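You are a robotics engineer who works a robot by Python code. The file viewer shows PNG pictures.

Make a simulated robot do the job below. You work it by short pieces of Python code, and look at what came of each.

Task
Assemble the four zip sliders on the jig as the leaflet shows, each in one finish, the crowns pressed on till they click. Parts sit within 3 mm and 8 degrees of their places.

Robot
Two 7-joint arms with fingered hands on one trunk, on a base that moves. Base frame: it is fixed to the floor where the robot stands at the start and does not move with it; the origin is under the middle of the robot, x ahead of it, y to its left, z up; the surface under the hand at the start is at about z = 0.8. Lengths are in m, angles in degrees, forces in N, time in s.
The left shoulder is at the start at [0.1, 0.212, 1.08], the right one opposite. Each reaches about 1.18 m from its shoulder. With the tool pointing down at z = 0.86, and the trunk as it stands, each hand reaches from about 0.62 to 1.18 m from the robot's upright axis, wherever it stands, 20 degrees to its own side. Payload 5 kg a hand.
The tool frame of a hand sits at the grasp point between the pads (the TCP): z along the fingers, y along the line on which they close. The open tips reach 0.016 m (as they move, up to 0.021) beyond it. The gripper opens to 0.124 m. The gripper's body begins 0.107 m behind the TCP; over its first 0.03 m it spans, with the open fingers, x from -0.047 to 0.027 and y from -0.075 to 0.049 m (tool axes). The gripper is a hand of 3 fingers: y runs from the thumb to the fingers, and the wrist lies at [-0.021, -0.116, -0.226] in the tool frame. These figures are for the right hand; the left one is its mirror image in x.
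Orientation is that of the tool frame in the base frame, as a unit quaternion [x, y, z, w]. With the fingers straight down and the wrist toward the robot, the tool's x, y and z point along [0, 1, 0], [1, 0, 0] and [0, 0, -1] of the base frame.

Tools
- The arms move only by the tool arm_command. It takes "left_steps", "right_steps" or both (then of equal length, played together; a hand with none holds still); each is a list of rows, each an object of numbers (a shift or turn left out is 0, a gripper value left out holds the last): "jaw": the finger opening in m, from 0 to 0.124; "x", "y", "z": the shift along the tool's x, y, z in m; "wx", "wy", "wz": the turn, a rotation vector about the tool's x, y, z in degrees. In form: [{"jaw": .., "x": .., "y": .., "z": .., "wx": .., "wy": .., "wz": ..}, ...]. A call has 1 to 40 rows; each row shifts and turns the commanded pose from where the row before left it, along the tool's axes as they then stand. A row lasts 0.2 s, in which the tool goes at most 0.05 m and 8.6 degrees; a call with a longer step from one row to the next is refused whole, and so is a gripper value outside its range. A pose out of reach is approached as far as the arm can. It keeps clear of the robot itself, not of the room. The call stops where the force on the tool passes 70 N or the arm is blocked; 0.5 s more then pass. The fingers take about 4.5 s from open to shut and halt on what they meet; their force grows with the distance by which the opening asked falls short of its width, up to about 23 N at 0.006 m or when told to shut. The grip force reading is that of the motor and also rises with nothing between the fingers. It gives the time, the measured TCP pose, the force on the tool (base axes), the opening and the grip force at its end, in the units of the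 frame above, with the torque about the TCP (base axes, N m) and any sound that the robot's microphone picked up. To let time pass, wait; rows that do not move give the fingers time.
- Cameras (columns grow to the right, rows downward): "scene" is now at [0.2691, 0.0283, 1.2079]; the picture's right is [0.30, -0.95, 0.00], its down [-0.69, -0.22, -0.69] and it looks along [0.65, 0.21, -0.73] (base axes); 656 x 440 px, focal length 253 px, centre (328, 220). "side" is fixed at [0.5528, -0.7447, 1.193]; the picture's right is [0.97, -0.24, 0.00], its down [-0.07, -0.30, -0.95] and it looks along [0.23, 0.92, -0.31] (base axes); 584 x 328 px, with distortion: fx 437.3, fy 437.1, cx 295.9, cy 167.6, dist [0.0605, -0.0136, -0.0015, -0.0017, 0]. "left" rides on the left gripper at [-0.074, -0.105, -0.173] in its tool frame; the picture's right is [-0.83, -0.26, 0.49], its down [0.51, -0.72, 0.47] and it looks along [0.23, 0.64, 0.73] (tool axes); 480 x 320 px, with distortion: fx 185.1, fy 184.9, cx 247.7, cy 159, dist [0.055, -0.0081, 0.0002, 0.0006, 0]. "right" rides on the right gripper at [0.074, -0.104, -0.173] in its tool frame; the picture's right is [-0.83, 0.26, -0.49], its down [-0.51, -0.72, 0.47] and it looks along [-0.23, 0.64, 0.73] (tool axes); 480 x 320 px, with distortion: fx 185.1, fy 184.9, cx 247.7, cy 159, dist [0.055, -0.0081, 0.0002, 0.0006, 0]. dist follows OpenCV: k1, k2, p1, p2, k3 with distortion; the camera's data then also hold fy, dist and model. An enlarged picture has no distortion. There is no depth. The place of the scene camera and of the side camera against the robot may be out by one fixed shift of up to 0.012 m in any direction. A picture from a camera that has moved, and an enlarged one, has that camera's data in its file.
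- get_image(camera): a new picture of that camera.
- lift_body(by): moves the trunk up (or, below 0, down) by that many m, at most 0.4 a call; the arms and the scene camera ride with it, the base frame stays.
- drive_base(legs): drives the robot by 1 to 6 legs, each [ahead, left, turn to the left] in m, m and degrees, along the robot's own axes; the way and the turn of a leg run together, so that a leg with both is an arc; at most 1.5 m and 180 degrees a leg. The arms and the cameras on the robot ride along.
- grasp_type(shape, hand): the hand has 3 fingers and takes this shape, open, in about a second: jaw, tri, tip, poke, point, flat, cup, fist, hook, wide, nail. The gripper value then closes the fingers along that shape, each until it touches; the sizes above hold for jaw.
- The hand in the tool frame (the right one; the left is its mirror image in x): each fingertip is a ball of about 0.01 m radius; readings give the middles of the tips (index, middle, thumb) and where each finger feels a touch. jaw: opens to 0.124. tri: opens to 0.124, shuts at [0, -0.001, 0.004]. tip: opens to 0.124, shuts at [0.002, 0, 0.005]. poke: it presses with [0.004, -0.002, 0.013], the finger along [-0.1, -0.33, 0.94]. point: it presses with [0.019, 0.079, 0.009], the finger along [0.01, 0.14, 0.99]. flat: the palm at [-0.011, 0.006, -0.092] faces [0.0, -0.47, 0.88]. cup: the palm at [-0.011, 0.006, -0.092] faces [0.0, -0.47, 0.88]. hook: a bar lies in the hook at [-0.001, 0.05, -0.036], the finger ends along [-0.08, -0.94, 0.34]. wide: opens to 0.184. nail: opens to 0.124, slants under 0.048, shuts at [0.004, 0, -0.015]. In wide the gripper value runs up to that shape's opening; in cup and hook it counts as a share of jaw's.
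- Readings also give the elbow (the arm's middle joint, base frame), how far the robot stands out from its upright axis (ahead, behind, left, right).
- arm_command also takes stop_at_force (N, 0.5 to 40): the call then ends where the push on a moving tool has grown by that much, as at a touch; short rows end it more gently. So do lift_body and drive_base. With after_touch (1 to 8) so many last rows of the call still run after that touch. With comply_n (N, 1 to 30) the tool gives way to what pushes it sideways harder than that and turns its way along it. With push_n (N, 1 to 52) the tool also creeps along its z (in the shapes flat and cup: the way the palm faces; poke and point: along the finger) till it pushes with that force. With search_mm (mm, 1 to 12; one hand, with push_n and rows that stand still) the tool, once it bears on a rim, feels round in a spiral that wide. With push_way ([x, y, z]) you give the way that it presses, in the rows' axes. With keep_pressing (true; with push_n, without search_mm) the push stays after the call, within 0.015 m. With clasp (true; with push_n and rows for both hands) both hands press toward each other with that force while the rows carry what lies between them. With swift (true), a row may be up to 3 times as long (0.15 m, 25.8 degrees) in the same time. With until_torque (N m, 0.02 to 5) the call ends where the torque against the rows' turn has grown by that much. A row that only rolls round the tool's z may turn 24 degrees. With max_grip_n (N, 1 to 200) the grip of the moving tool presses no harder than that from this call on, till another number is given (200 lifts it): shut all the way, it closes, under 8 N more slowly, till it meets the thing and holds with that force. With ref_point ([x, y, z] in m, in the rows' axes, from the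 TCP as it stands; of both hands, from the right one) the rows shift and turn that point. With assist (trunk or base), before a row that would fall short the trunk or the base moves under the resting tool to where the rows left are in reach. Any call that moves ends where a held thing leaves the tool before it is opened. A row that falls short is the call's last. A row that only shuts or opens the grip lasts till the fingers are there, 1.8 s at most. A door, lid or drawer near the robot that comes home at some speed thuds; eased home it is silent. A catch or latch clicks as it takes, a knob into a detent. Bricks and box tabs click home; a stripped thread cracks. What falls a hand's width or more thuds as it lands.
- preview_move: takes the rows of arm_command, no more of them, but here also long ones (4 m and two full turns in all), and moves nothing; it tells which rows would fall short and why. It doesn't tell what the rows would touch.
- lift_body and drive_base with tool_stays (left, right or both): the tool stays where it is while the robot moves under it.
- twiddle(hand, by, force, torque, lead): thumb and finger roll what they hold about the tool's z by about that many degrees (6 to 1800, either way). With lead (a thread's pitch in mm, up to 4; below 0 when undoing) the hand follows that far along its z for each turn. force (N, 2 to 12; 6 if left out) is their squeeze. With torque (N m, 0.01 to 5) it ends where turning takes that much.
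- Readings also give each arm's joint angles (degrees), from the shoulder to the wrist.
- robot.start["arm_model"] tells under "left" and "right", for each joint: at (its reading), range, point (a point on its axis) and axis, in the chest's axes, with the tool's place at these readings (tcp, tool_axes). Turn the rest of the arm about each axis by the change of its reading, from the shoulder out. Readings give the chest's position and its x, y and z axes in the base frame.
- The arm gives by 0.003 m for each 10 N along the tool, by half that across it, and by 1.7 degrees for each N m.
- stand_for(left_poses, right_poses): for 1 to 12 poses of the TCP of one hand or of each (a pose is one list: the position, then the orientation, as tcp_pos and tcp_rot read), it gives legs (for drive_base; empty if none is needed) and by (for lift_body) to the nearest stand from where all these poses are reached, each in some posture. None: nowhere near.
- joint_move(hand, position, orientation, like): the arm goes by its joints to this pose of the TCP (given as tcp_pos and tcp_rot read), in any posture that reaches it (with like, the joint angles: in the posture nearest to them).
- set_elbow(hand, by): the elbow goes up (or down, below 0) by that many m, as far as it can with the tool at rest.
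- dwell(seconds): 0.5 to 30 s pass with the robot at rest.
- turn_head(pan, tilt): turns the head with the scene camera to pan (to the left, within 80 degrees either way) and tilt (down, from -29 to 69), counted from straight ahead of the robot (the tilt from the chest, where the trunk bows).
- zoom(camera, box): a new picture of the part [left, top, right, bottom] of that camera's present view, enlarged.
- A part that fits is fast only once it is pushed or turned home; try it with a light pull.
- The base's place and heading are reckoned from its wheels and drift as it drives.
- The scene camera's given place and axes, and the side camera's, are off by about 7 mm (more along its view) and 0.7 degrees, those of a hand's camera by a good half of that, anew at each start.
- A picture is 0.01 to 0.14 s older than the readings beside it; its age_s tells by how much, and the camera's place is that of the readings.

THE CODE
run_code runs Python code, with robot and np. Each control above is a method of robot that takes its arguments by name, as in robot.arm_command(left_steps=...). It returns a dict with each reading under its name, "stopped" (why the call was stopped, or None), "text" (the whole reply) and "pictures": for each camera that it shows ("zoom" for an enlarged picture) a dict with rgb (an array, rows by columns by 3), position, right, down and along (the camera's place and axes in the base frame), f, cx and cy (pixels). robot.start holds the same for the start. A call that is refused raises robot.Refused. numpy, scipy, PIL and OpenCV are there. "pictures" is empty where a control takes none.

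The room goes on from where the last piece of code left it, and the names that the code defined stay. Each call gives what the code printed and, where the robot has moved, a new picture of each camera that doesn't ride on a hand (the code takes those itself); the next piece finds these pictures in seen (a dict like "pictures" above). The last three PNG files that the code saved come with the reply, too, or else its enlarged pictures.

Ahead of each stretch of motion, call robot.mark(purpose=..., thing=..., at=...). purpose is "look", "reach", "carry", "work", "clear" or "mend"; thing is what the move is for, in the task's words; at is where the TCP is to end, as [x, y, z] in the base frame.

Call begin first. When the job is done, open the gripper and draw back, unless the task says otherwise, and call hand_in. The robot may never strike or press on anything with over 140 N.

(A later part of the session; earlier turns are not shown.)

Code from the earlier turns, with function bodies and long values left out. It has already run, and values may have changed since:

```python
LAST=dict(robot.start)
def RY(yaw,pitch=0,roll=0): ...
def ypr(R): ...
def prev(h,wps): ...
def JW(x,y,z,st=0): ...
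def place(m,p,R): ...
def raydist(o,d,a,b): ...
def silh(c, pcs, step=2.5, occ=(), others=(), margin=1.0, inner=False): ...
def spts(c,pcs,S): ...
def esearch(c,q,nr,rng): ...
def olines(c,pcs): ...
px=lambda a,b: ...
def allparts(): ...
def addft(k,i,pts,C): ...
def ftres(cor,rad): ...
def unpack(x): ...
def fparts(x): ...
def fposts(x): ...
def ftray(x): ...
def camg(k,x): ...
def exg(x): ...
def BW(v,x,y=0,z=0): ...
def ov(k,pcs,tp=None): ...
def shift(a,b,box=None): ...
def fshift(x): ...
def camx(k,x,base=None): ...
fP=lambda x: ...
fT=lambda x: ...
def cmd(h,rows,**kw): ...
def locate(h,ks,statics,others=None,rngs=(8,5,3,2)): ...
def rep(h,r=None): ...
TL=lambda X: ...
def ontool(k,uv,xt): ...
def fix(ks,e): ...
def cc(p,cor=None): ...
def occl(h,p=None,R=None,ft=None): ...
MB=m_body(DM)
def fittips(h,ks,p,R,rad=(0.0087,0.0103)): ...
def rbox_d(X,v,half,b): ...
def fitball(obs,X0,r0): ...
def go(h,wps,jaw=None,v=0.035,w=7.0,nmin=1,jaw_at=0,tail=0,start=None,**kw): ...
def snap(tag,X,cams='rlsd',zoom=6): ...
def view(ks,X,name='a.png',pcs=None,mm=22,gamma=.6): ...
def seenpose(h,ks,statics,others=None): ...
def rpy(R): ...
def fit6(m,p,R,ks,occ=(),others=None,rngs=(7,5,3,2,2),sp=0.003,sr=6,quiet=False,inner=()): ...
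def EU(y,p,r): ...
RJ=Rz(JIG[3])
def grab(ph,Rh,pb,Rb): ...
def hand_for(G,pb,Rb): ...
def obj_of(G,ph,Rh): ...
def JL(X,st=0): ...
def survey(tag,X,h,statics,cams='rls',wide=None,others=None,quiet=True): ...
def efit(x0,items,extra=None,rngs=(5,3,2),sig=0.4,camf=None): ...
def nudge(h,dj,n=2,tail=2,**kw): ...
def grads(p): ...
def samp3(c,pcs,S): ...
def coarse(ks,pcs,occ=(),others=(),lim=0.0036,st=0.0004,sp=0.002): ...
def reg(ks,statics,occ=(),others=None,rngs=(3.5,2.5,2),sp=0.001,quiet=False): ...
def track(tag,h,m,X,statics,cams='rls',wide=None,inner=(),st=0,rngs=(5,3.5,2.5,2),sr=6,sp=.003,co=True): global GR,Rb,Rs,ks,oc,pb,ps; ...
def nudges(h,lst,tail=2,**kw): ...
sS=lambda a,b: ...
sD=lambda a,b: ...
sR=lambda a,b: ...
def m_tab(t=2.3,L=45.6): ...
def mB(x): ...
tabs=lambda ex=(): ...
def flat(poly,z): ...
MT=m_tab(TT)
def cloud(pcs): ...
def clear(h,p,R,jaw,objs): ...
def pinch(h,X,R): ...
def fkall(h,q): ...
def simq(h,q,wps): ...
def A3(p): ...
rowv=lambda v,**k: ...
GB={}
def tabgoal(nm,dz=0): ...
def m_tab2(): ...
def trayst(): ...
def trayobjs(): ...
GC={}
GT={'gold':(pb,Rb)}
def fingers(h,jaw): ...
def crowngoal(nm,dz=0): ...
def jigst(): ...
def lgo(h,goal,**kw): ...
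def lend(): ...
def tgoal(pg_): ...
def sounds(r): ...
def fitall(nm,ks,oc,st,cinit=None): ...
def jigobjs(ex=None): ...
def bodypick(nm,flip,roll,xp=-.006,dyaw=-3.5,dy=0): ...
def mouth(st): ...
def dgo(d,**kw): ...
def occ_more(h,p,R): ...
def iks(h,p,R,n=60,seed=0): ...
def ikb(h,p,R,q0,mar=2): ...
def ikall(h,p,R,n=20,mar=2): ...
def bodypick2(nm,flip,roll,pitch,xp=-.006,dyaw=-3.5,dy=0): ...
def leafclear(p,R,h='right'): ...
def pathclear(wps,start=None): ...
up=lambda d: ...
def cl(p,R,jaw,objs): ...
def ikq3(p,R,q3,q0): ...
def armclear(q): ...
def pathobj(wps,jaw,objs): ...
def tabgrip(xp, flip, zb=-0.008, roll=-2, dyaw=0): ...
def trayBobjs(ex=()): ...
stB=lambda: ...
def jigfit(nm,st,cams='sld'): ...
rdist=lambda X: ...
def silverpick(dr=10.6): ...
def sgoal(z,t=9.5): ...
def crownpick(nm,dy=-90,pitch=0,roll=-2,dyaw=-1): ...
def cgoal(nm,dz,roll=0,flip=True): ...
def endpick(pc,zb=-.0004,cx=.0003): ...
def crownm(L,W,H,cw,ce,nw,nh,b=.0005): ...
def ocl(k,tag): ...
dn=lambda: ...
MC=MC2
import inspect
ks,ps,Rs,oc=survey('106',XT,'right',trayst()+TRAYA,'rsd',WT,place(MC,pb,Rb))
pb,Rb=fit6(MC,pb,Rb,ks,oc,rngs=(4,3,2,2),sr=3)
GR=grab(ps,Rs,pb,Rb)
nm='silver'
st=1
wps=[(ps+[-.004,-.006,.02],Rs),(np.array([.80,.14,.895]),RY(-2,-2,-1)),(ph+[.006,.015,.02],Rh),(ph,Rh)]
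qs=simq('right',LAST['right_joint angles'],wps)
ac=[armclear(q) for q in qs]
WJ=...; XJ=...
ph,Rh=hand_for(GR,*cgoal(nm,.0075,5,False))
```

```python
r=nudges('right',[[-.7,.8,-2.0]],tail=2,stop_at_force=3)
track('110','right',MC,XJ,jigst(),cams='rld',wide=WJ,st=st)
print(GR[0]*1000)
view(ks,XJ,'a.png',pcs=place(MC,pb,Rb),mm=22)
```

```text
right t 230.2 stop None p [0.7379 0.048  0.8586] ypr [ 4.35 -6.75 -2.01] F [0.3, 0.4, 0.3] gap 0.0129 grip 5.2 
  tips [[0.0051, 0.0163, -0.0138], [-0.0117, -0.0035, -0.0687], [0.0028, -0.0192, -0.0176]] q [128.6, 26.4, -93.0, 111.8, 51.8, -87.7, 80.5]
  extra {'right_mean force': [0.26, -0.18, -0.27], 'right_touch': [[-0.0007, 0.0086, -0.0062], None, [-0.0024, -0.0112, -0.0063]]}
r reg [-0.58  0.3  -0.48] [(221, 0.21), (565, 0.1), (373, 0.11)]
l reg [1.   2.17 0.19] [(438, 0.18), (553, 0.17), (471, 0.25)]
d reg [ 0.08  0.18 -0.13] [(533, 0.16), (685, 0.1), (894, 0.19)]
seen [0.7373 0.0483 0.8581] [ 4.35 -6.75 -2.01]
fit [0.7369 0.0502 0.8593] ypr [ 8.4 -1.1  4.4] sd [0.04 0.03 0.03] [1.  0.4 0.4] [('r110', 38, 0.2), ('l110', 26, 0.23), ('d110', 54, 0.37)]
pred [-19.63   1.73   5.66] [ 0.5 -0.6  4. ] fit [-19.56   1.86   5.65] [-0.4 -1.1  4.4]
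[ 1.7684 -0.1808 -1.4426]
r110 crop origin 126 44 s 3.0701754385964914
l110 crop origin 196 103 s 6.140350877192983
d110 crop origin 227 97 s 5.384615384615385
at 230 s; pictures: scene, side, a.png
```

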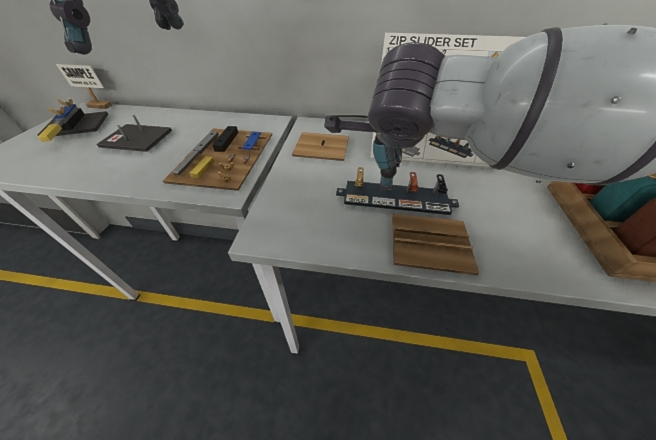

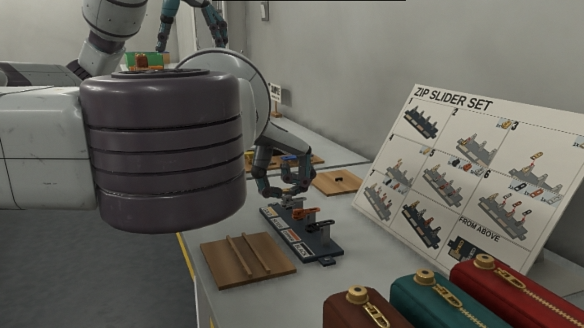

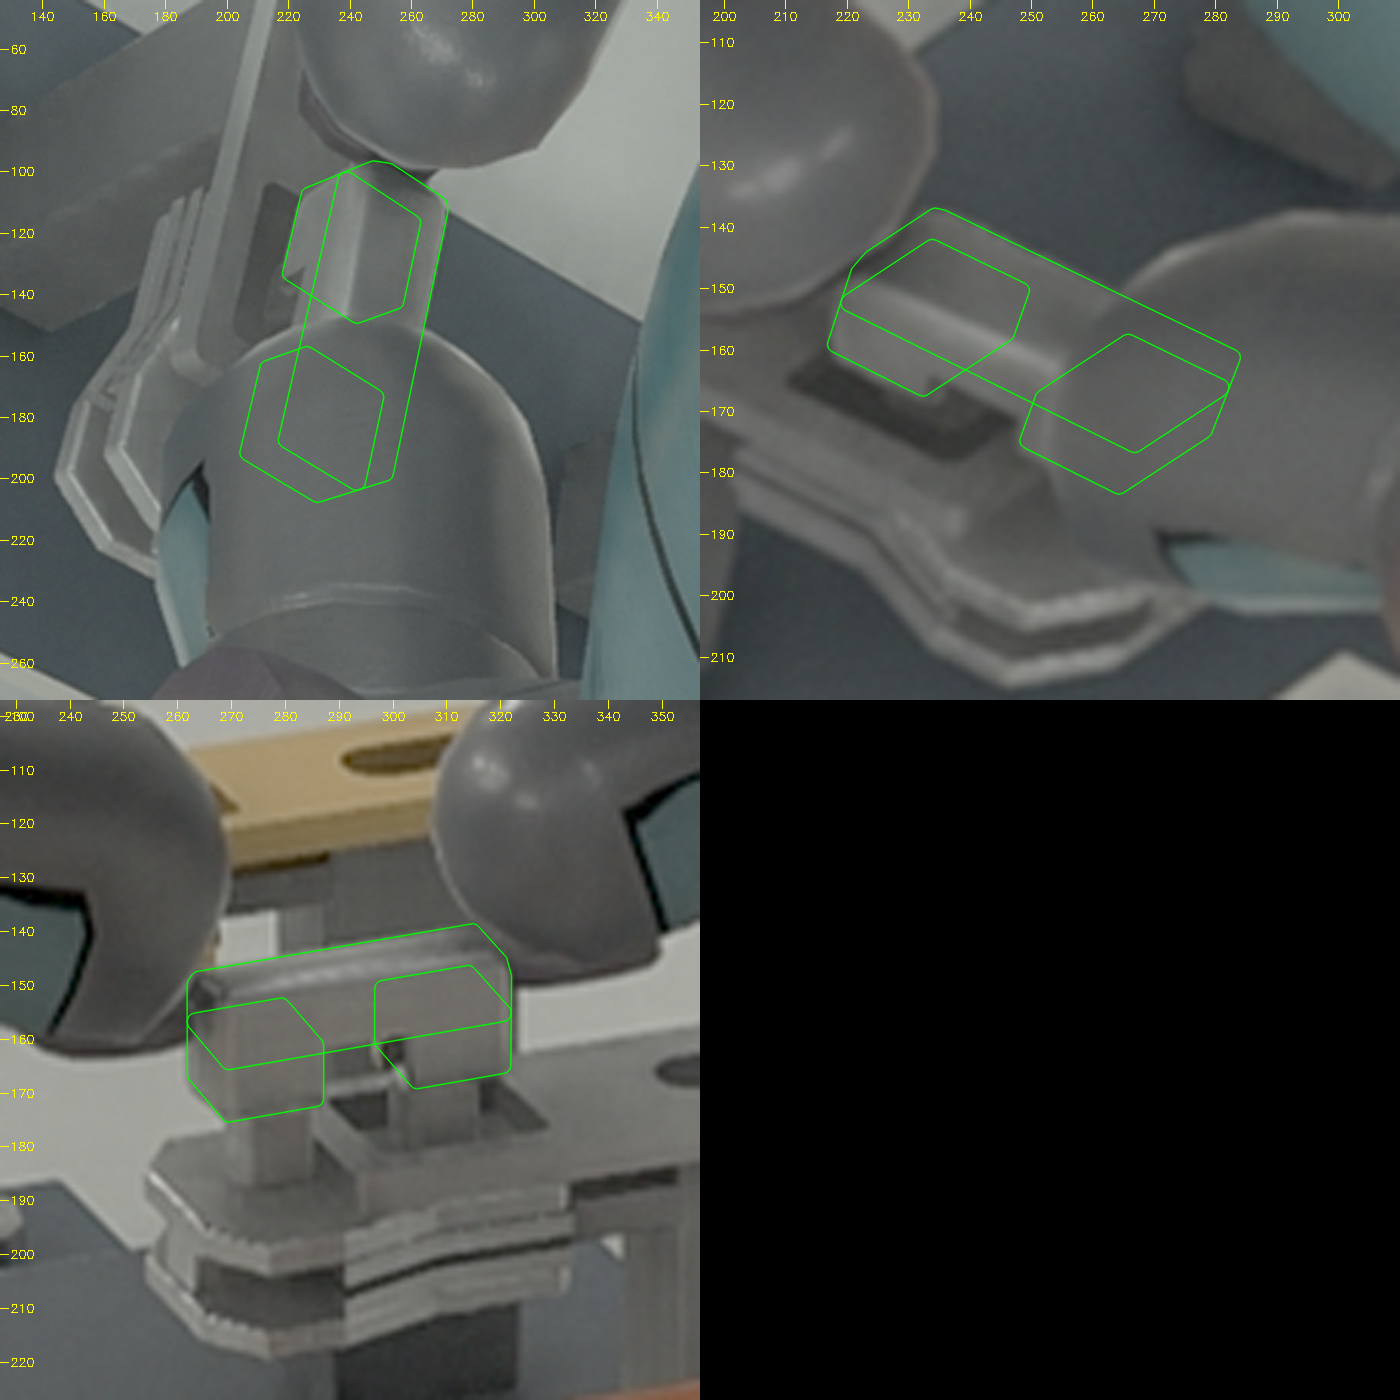

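```python
r=nudges('right',[[-.4,-.75,-.3]],tail=2,stop_at_force=3)
track('111','right',MC,XJ,jigst(),cams='rld',wide=WJ,st=st)
print(GR[0]*1000)
view(ks,XJ,'a.png',pcs=place(MC,pb,Rb),mm=22)
```

```text
right t 231.0 stop None p [0.7355 0.0478 0.8587] ypr [ 4.36 -6.7  -1.92] F [-0.8, 0.7, 0.0] gap 0.0132 grip 4.6 
  tips [[0.0059, 0.0155, -0.0136], [-0.0117, -0.0035, -0.0687], [0.0029, -0.0192, -0.0151]] q [128.5, 26.5, -92.9, 111.9, 51.8, -87.8, 80.6]
  extra {'right_mean force': [0.43, -0.08, -0.28], 'right_touch': [[-0.0006, 0.0085, -0.006], None, [-0.0016, -0.0114, -0.0058]]}
r reg [ 0.93  0.06 -0.55] [(223, 0.25), (560, 0.1), (349, 0.09)]
l reg [1.04 2.12 0.13] [(431, 0.19), (544, 0.18), (454, 0.25)]
d reg [ 0.08  0.17 -0.13] [(542, 0.16), (693, 0.11), (894, 0.18)]
seen [0.7365 0.0479 0.8582] [ 4.36 -6.7  -1.92]
fit [0.7357 0.0497 0.8593] ypr [10.2 -2.1  4.5] sd [0.05 0.04 0.03] [1.  0.4 0.4] [('r111', 39, 0.21), ('l111', 24, 0.19), ('d111', 48, 0.53)]
pred [-20.44   1.59   5.75] [-0.4 -1.   4.5] fit [-20.87   1.64   5.7 ] [ 1.5 -2.1  4.5]
[ 1.7941 -0.6085 -1.4126]
r111 crop origin 127 52 s 3.0973451327433628
l111 crop origin 196 103 s 6.140350877192983
d111 crop origin 227 97 s 5.384615384615385
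at 231 s; pictures: scene, side, a.png
```

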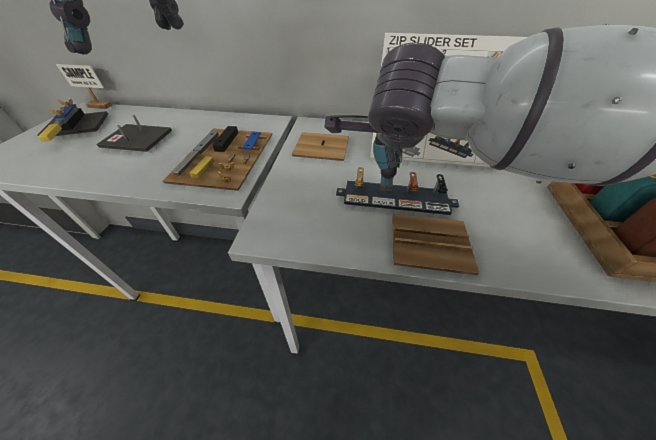

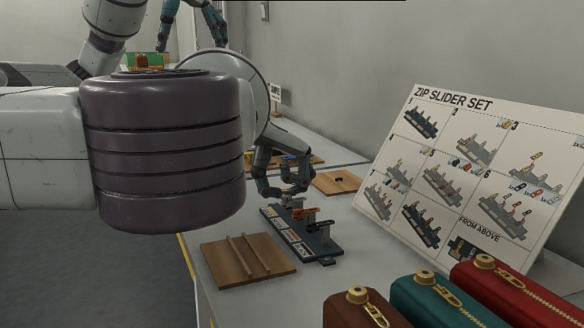

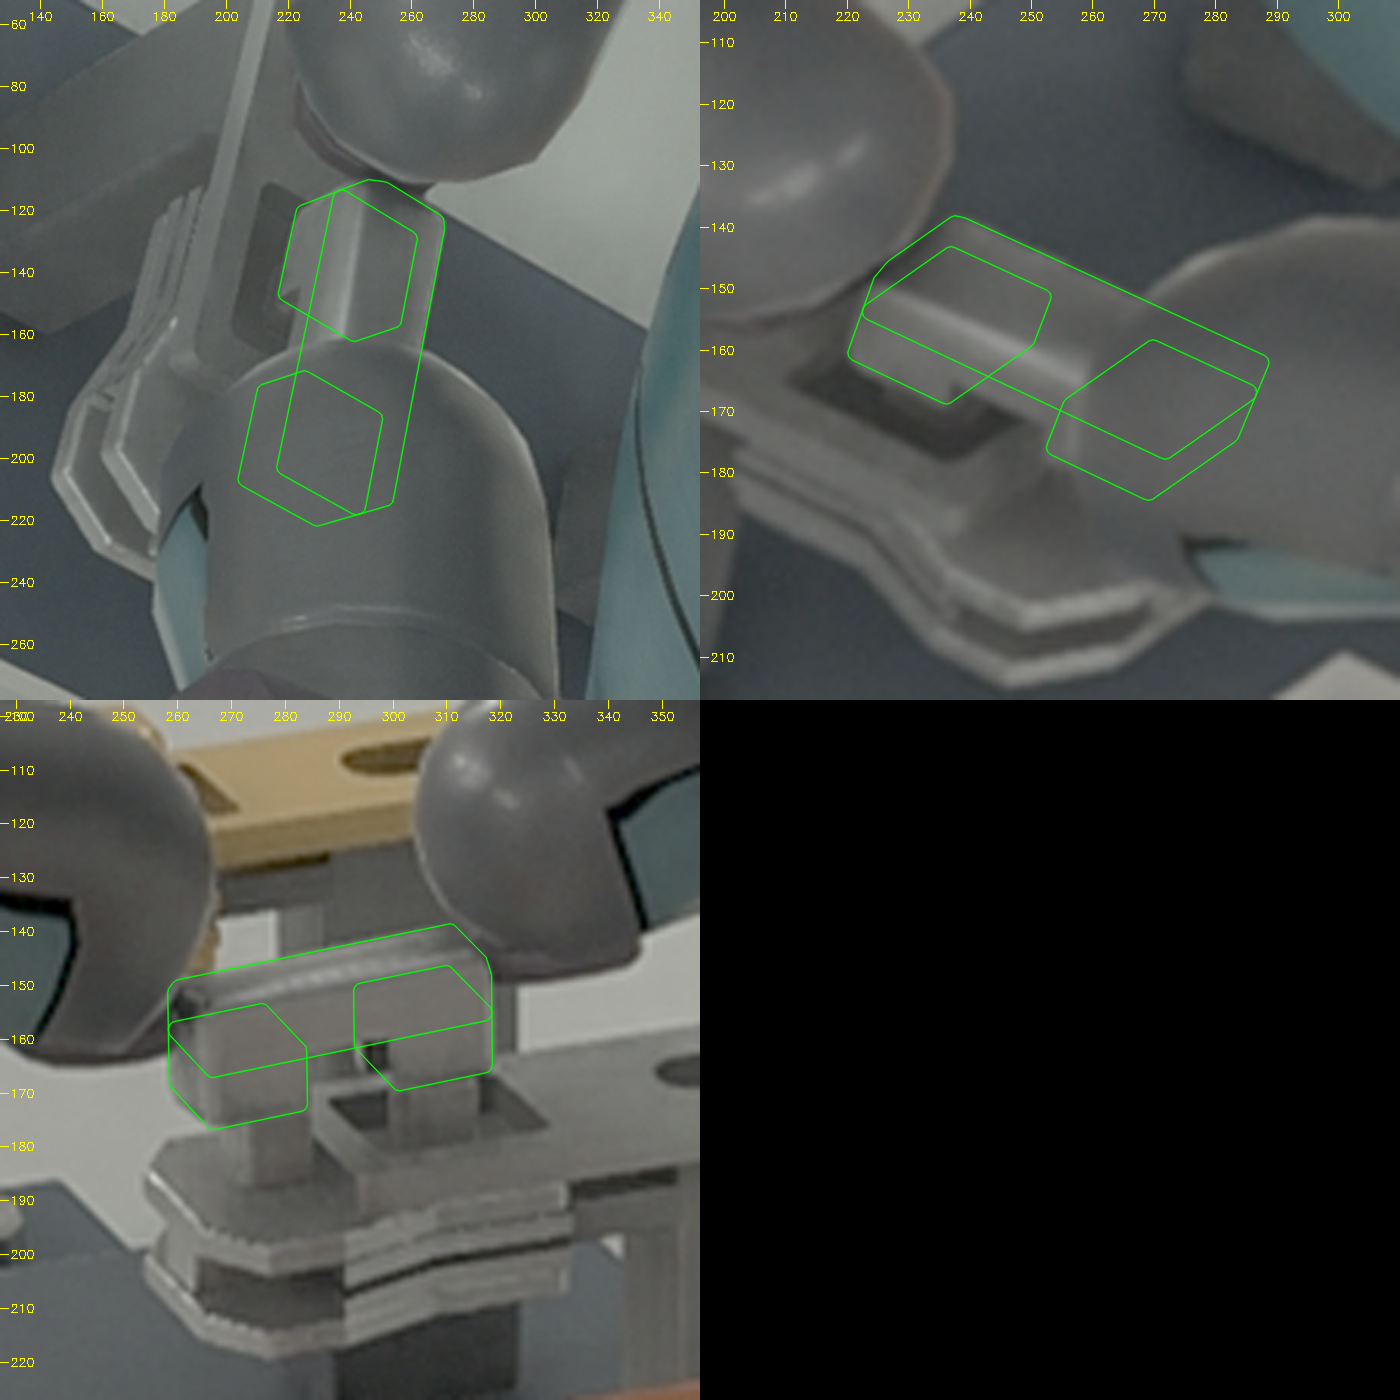

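```python
r=nudges('right',[[.6,-.7,-.2]],tail=2,stop_at_force=3)
track('112','right',MC,XJ,jigst(),cams='rld',wide=WJ,st=st)
print(GR[0]*1000)
view(ks,XJ,'a.png',pcs=place(MC,pb,Rb),mm=22)
```

```text
right t 231.8 stop None p [0.7374 0.0469 0.8585] ypr [ 4.35 -6.73 -2.03] F [0.5, 0.3, 0.1] gap 0.0132 grip 5.1 
  tips [[0.0059, 0.0155, -0.0136], [-0.0117, -0.0035, -0.0687], [0.0029, -0.0192, -0.0151]] q [128.5, 26.6, -92.9, 112.0, 51.8, -87.7, 80.5]
  extra {'right_mean force': [-0.29, -0.27, -0.35], 'right_touch': [[-0.0002, 0.0092, -0.006], None, [-0.0018, -0.0107, -0.0054]]}
r reg [-0.61 -0.06 -0.55] [(221, 0.17), (560, 0.12), (359, 0.09)]
l reg [ 1.23  1.92 -0.31] [(439, 0.17), (549, 0.15), (460, 0.23)]
d reg [ 0.08  0.16 -0.12] [(544, 0.17), (695, 0.1), (894, 0.19)]
seen [0.7368 0.0469 0.8579] [ 4.35 -6.73 -2.03]
fit [0.736  0.0488 0.8593] ypr [10.5 -2.4  3.2] sd [0.04 0.04 0.03] [0.9 0.4 0.4] [('r112', 40, 0.23), ('l112', 26, 0.24), ('d112', 50, 0.37)]
pred [-20.68   0.61   5.43] [ 1.5 -2.2  4.4] fit [-20.68   0.65   5.64] [ 1.7 -2.4  3.2]
[ 1.806  -0.6116 -1.6259]
r112 crop origin 128 44 s 3.0701754385964914
l112 crop origin 196 102 s 6.140350877192983
d112 crop origin 227 97 s 5.384615384615385
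at 232 s; pictures: scene, side, a.png
```

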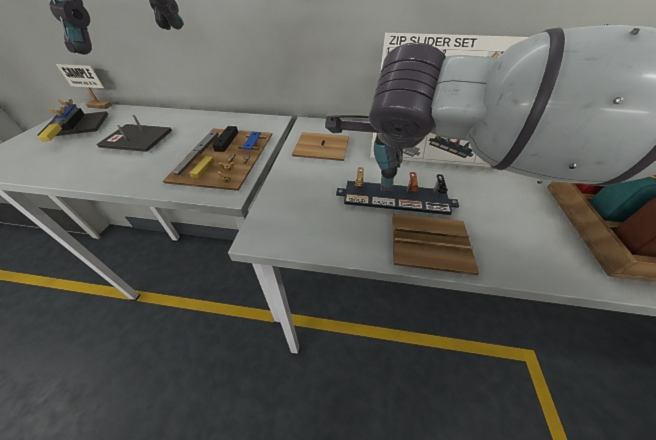

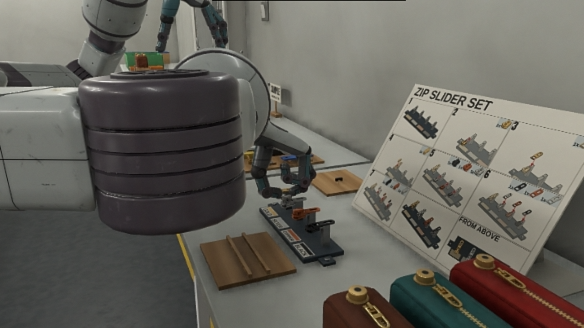

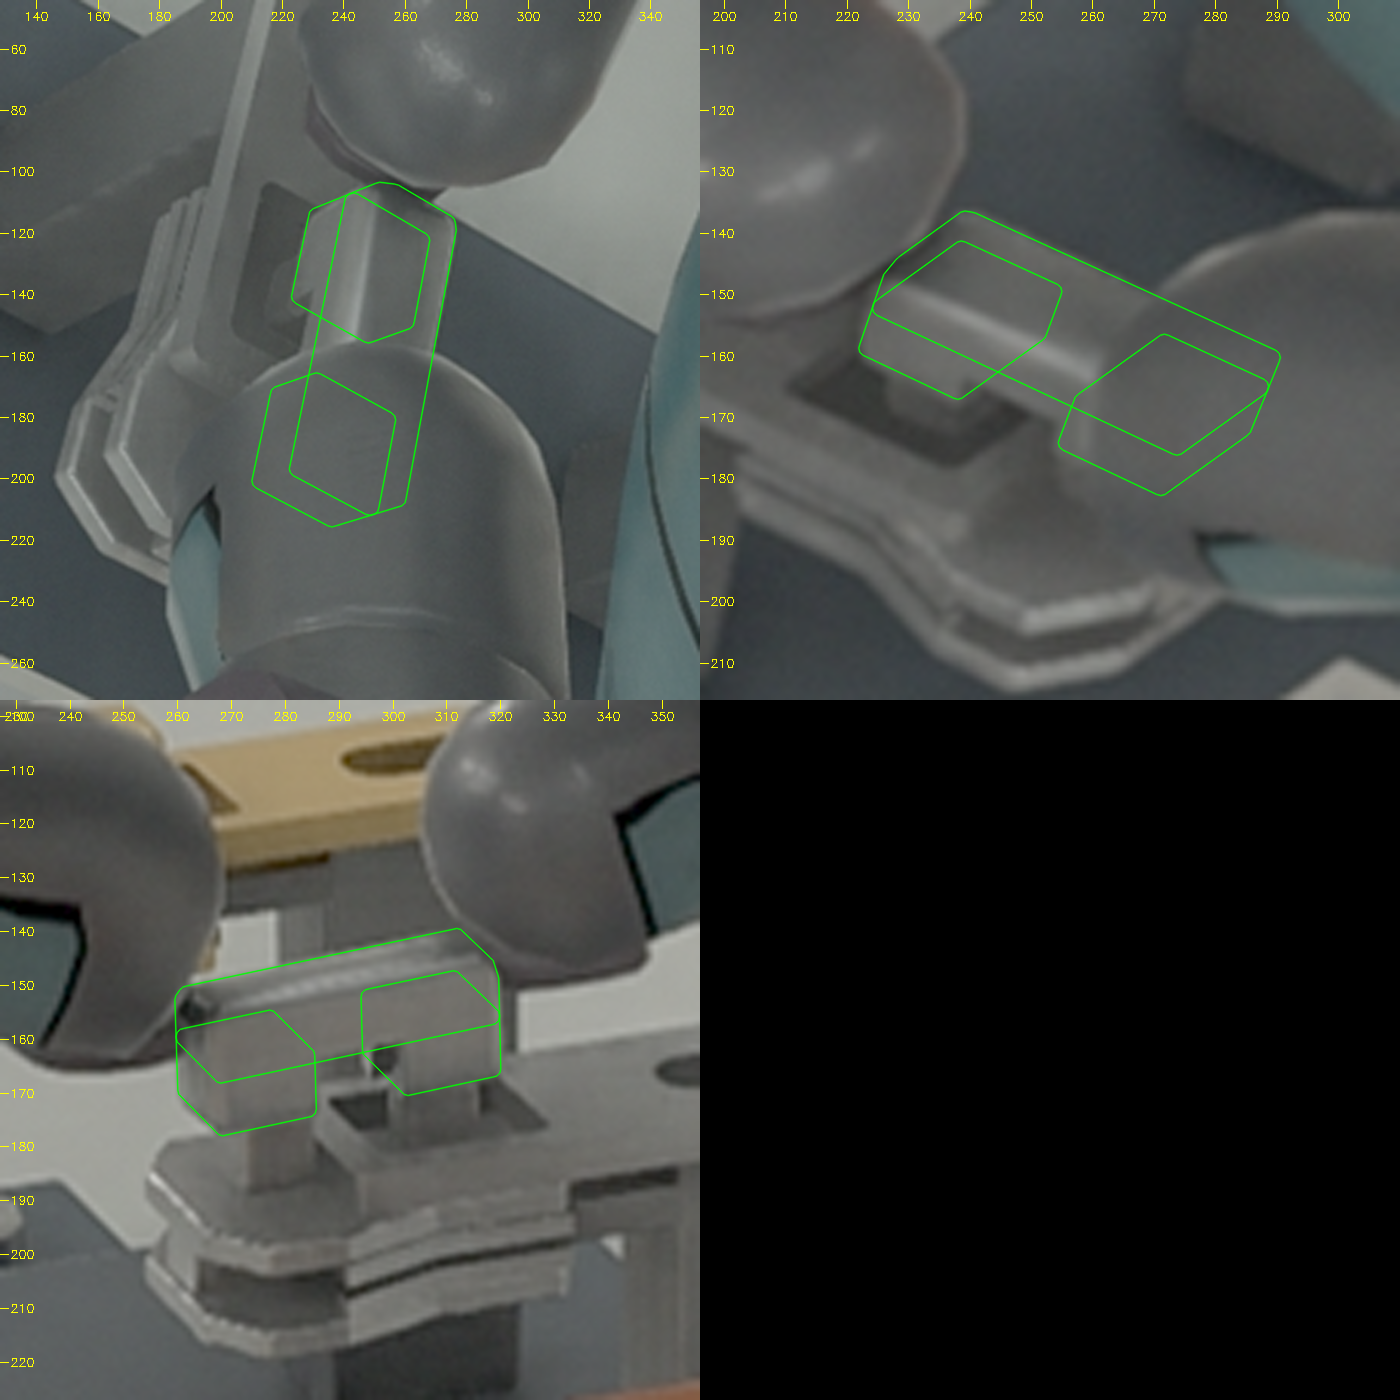

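```python
r=nudges('right',[[.5,.1,-.6],[0,0,-1.4],[0,0,-1.4]],tail=2,stop_at_force=3)
track('113','right',MC,XJ,jigst(),cams='rld',wide=WJ,st=st)
print(GR[0]*1000,r.get('heard'))
view(ks,XJ,'a.png',pcs=place(MC,pb,Rb),mm=22)
```

```text
right t 233.0 stop None p [0.739  0.0482 0.8545] ypr [ 4.31 -6.7  -1.99] F [-0.6, -0.9, -0.9] gap 0.0132 grip 5.3 
  tips [[0.0059, 0.0155, -0.0136], [-0.0117, -0.0035, -0.0687], [0.0029, -0.0192, -0.0151]] q [128.3, 26.5, -93.0, 111.8, 51.5, -87.6, 80.5]
  extra {'right_mean force': [-0.46, -0.03, -0.24], 'right_touch': [[0.0004, 0.0095, -0.0054], None, [-0.001, -0.0111, -0.0061]]}
r reg [-1.33 -0.61 -0.11] [(200, 0.24), (554, 0.16), (372, 0.21)]
l reg [ 1.21  1.93 -0.26] [(429, 0.18), (533, 0.16), (449, 0.23)]
d reg [ 0.07  0.14 -0.11] [(544, 0.16), (696, 0.11), (894, 0.19)]
seen [0.7377 0.0476 0.8544] [ 4.31 -6.7  -1.99]
fit [0.7366 0.0497 0.856 ] ypr [8.4 0.5 4.8] sd [0.06 0.04 0.03] [1.  0.5 0.4] [('r113', 37, 0.17), ('l113', 22, 0.24), ('d113', 49, 0.68)]
pred [-19.67   1.25   2.17] [ 1.7 -2.4  3.3] fit [-19.91   1.43   2.32] [-0.3  0.5  4.8]
[ 1.9521 -0.8603 -1.8034] None
r113 crop origin 122 38 s 3.0434782608695654
l113 crop origin 196 103 s 6.140350877192983
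d113 crop origin 227 97 s 5.384615384615385
at 233 s; pictures: scene, side, a.png
```

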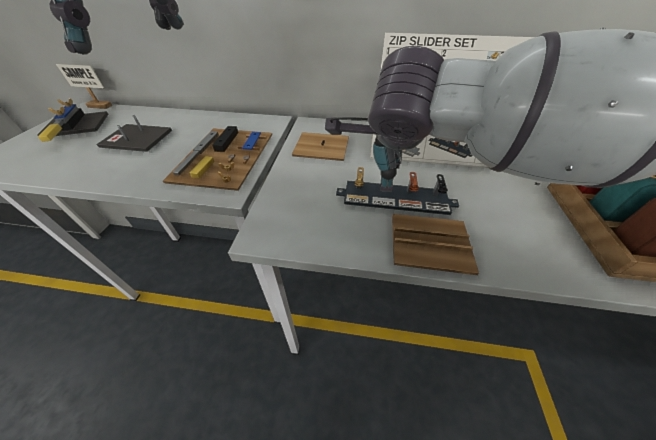

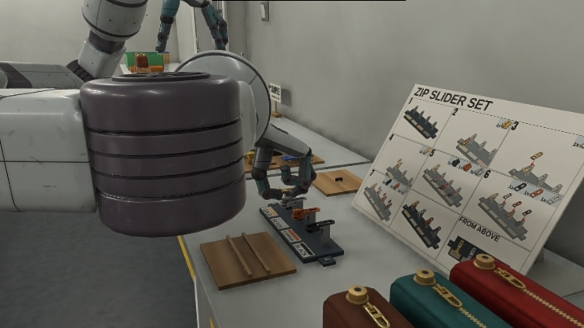

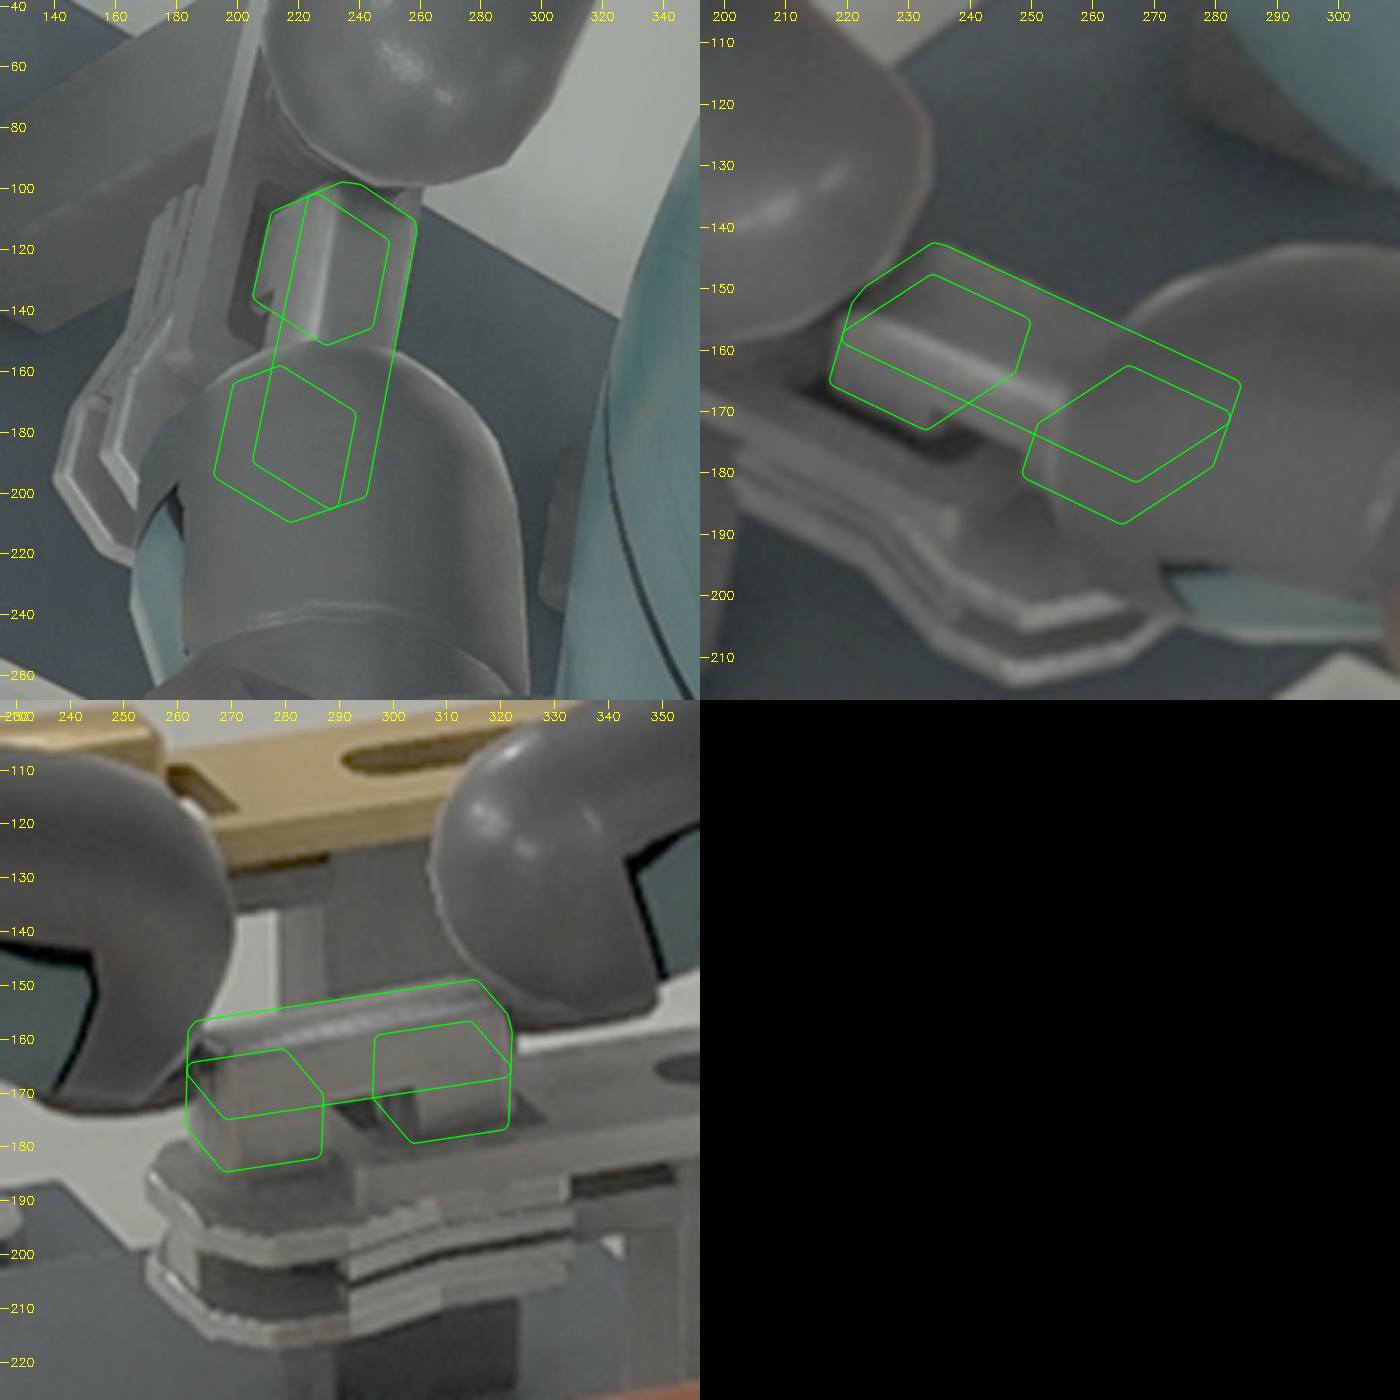

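```python
robot.mark(purpose='work',thing='silver crown',at=[float(a) for a in ps-[0,0,.002]])
r=cmd('right',[{'jaw':0.0}]+[{'x':0.0}]*5,max_grip_n=12,push_n=6,push_way=dn())
print(r.get('heard'))
track('114','right',MC,XJ,jigst(),cams='rld',wide=WJ,st=st)
print(GR[0]*1000)
view(ks,XJ,'a.png',pcs=None,mm=22)
```

```text
right t 234.4 stop None p [0.7372 0.0472 0.8532] ypr [ 4.28 -6.68 -2.04] F [-0.9, -1.4, 5.5] gap 0.0129 grip 12.3 
  tips [[0.0046, 0.0165, -0.0158], [-0.0121, -0.0026, -0.0707], [0.0029, -0.0192, -0.0151]] q [128.0, 26.5, -93.0, 111.8, 51.2, -87.5, 80.6]
  extra {'right_mean force': [-0.46, -0.71, 4.65], 'right_touch': [[-0.0006, 0.0092, -0.0066], None, [-0.001, -0.0116, -0.0066]], 'heard': 'snap'}
snap
r reg [ 0.09  0.19 -0.1 ] [(228, 0.23), (568, 0.11), (351, 0.09)]
l reg [ 1.17  1.96 -0.16] [(433, 0.19), (545, 0.18), (435, 0.26)]
d reg [ 0.07  0.13 -0.11] [(550, 0.17), (701, 0.1), (893, 0.19)]
seen [0.7373 0.0474 0.8531] [ 4.28 -6.68 -2.04]
fit [0.7365 0.0491 0.8545] ypr [11.1 -3.7  4.2] sd [0.03 0.04 0.03] [0.9 0.4 0.4] [('r114', 51, 0.42), ('l114', 25, 0.17), ('d114', 53, 0.38)]
pred [-20.32   1.31   0.98] [-0.4  0.4  4.8] fit [-20.14   0.89   0.91] [ 2.4 -3.7  4.2]
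[ 1.5547 -0.6486 -1.6801]
r114 crop origin 125 44 s 3.0172413793103448
l114 crop origin 195 103 s 6.140350877192983
d114 crop origin 227 97 s 5.384615384615385
at 234 s; pictures: scene, side, a.png
```

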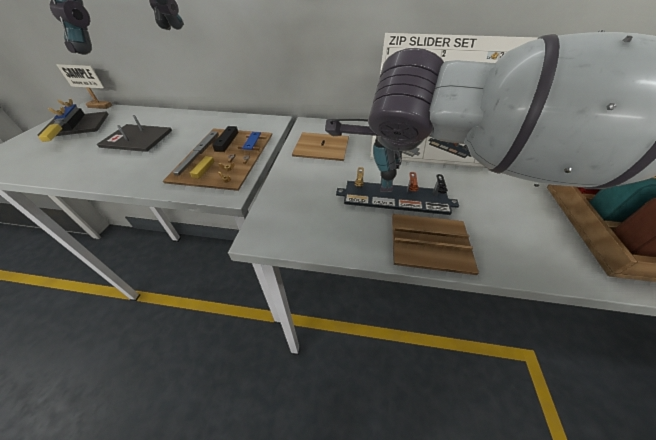

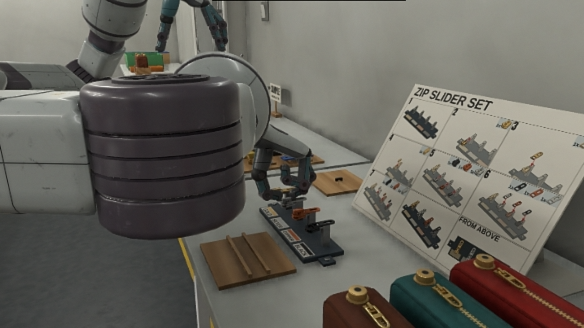

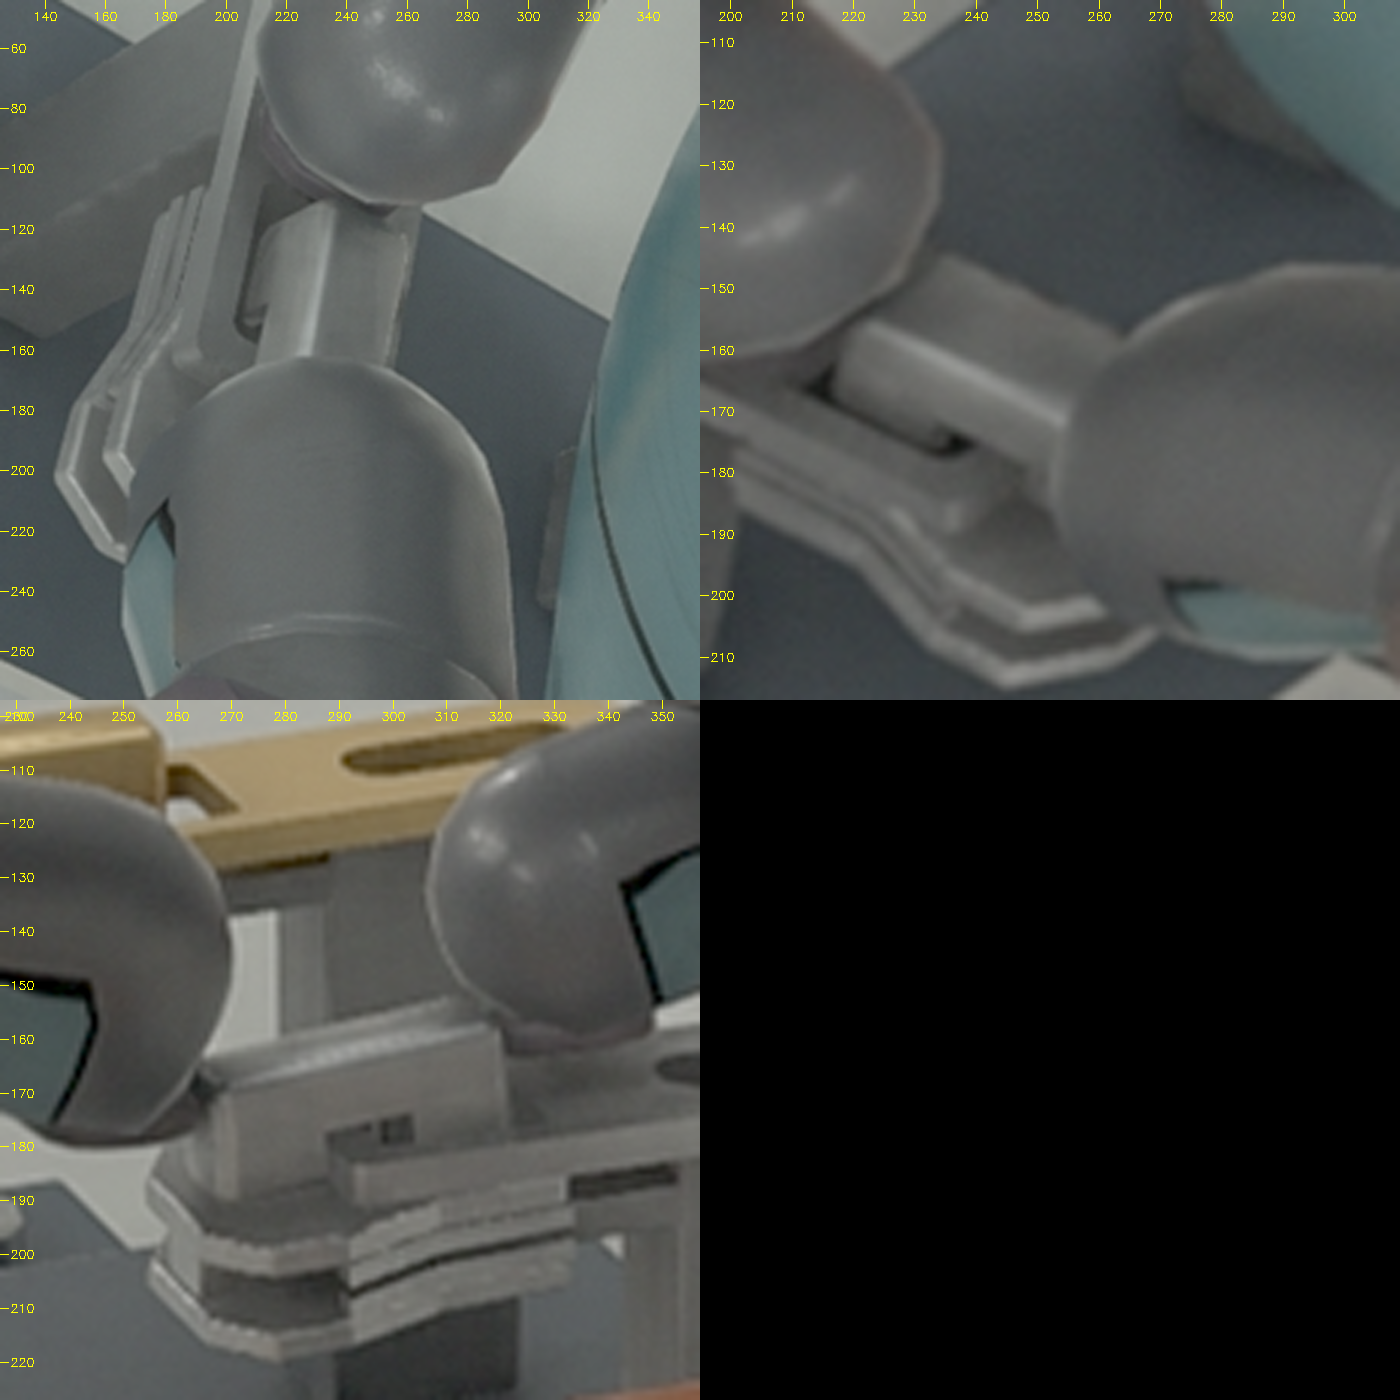

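```python
r=cmd('right',[up(.002),up(.0015),up(.001),{'x':0.0},{'x':0.0},{'x':0.0}])
print(r.get('heard'))
track('115','right',MC,XJ,jigst(),cams='rld',wide=WJ,st=st)
print(GR[0]*1000)
view(ks,XJ,'a.png',pcs=None,mm=22)
```

```text
right t 235.7 stop None p [0.7377 0.0481 0.8523] ypr [ 4.41 -6.65 -1.87] F [-0.5, 0.1, -0.4] gap 0.0119 grip 12.0 
  tips [[0.0059, 0.0156, -0.0141], [-0.0121, -0.0026, -0.0707], [0.0029, -0.0192, -0.0151]] q [128.1, 26.5, -92.9, 111.8, 51.4, -87.7, 80.5]
  extra {'right_mean force': [-0.4, 0.2, -1.45], 'right_touch': [[-0.0008, 0.0093, -0.0067], None, [-0.0012, -0.0119, -0.0067]]}
None
r reg [-0.44 -0.64  1.24] [(192, 0.2), (548, 0.11), (349, 0.11)]
l reg [ 1.37  1.83 -0.53] [(422, 0.2), (535, 0.17), (443, 0.25)]
d reg [ 0.08  0.15 -0.12] [(545, 0.17), (696, 0.11), (890, 0.19)]
seen [0.7372 0.0474 0.8536] [ 4.41 -6.65 -1.87]
fit [0.7365 0.0492 0.8546] ypr [10.7 -4.2  4.9] sd [0.05 0.04 0.03] [1.  0.4 0.4] [('r115', 38, 0.35), ('l115', 22, 0.17), ('d115', 50, 0.34)]
pred [-20.25   0.89   1.38] [ 2.5 -3.5  4.2] fit [-20.16   1.02   1.  ] [ 1.9 -4.2  4.9]
[ 1.7379 -0.5903 -1.316 ]
r115 crop origin 118 44 s 3.0172413793103448
l115 crop origin 197 103 s 6.140350877192983
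d115 crop origin 227 97 s 5.384615384615385
at 236 s; pictures: scene, side, a.png
```

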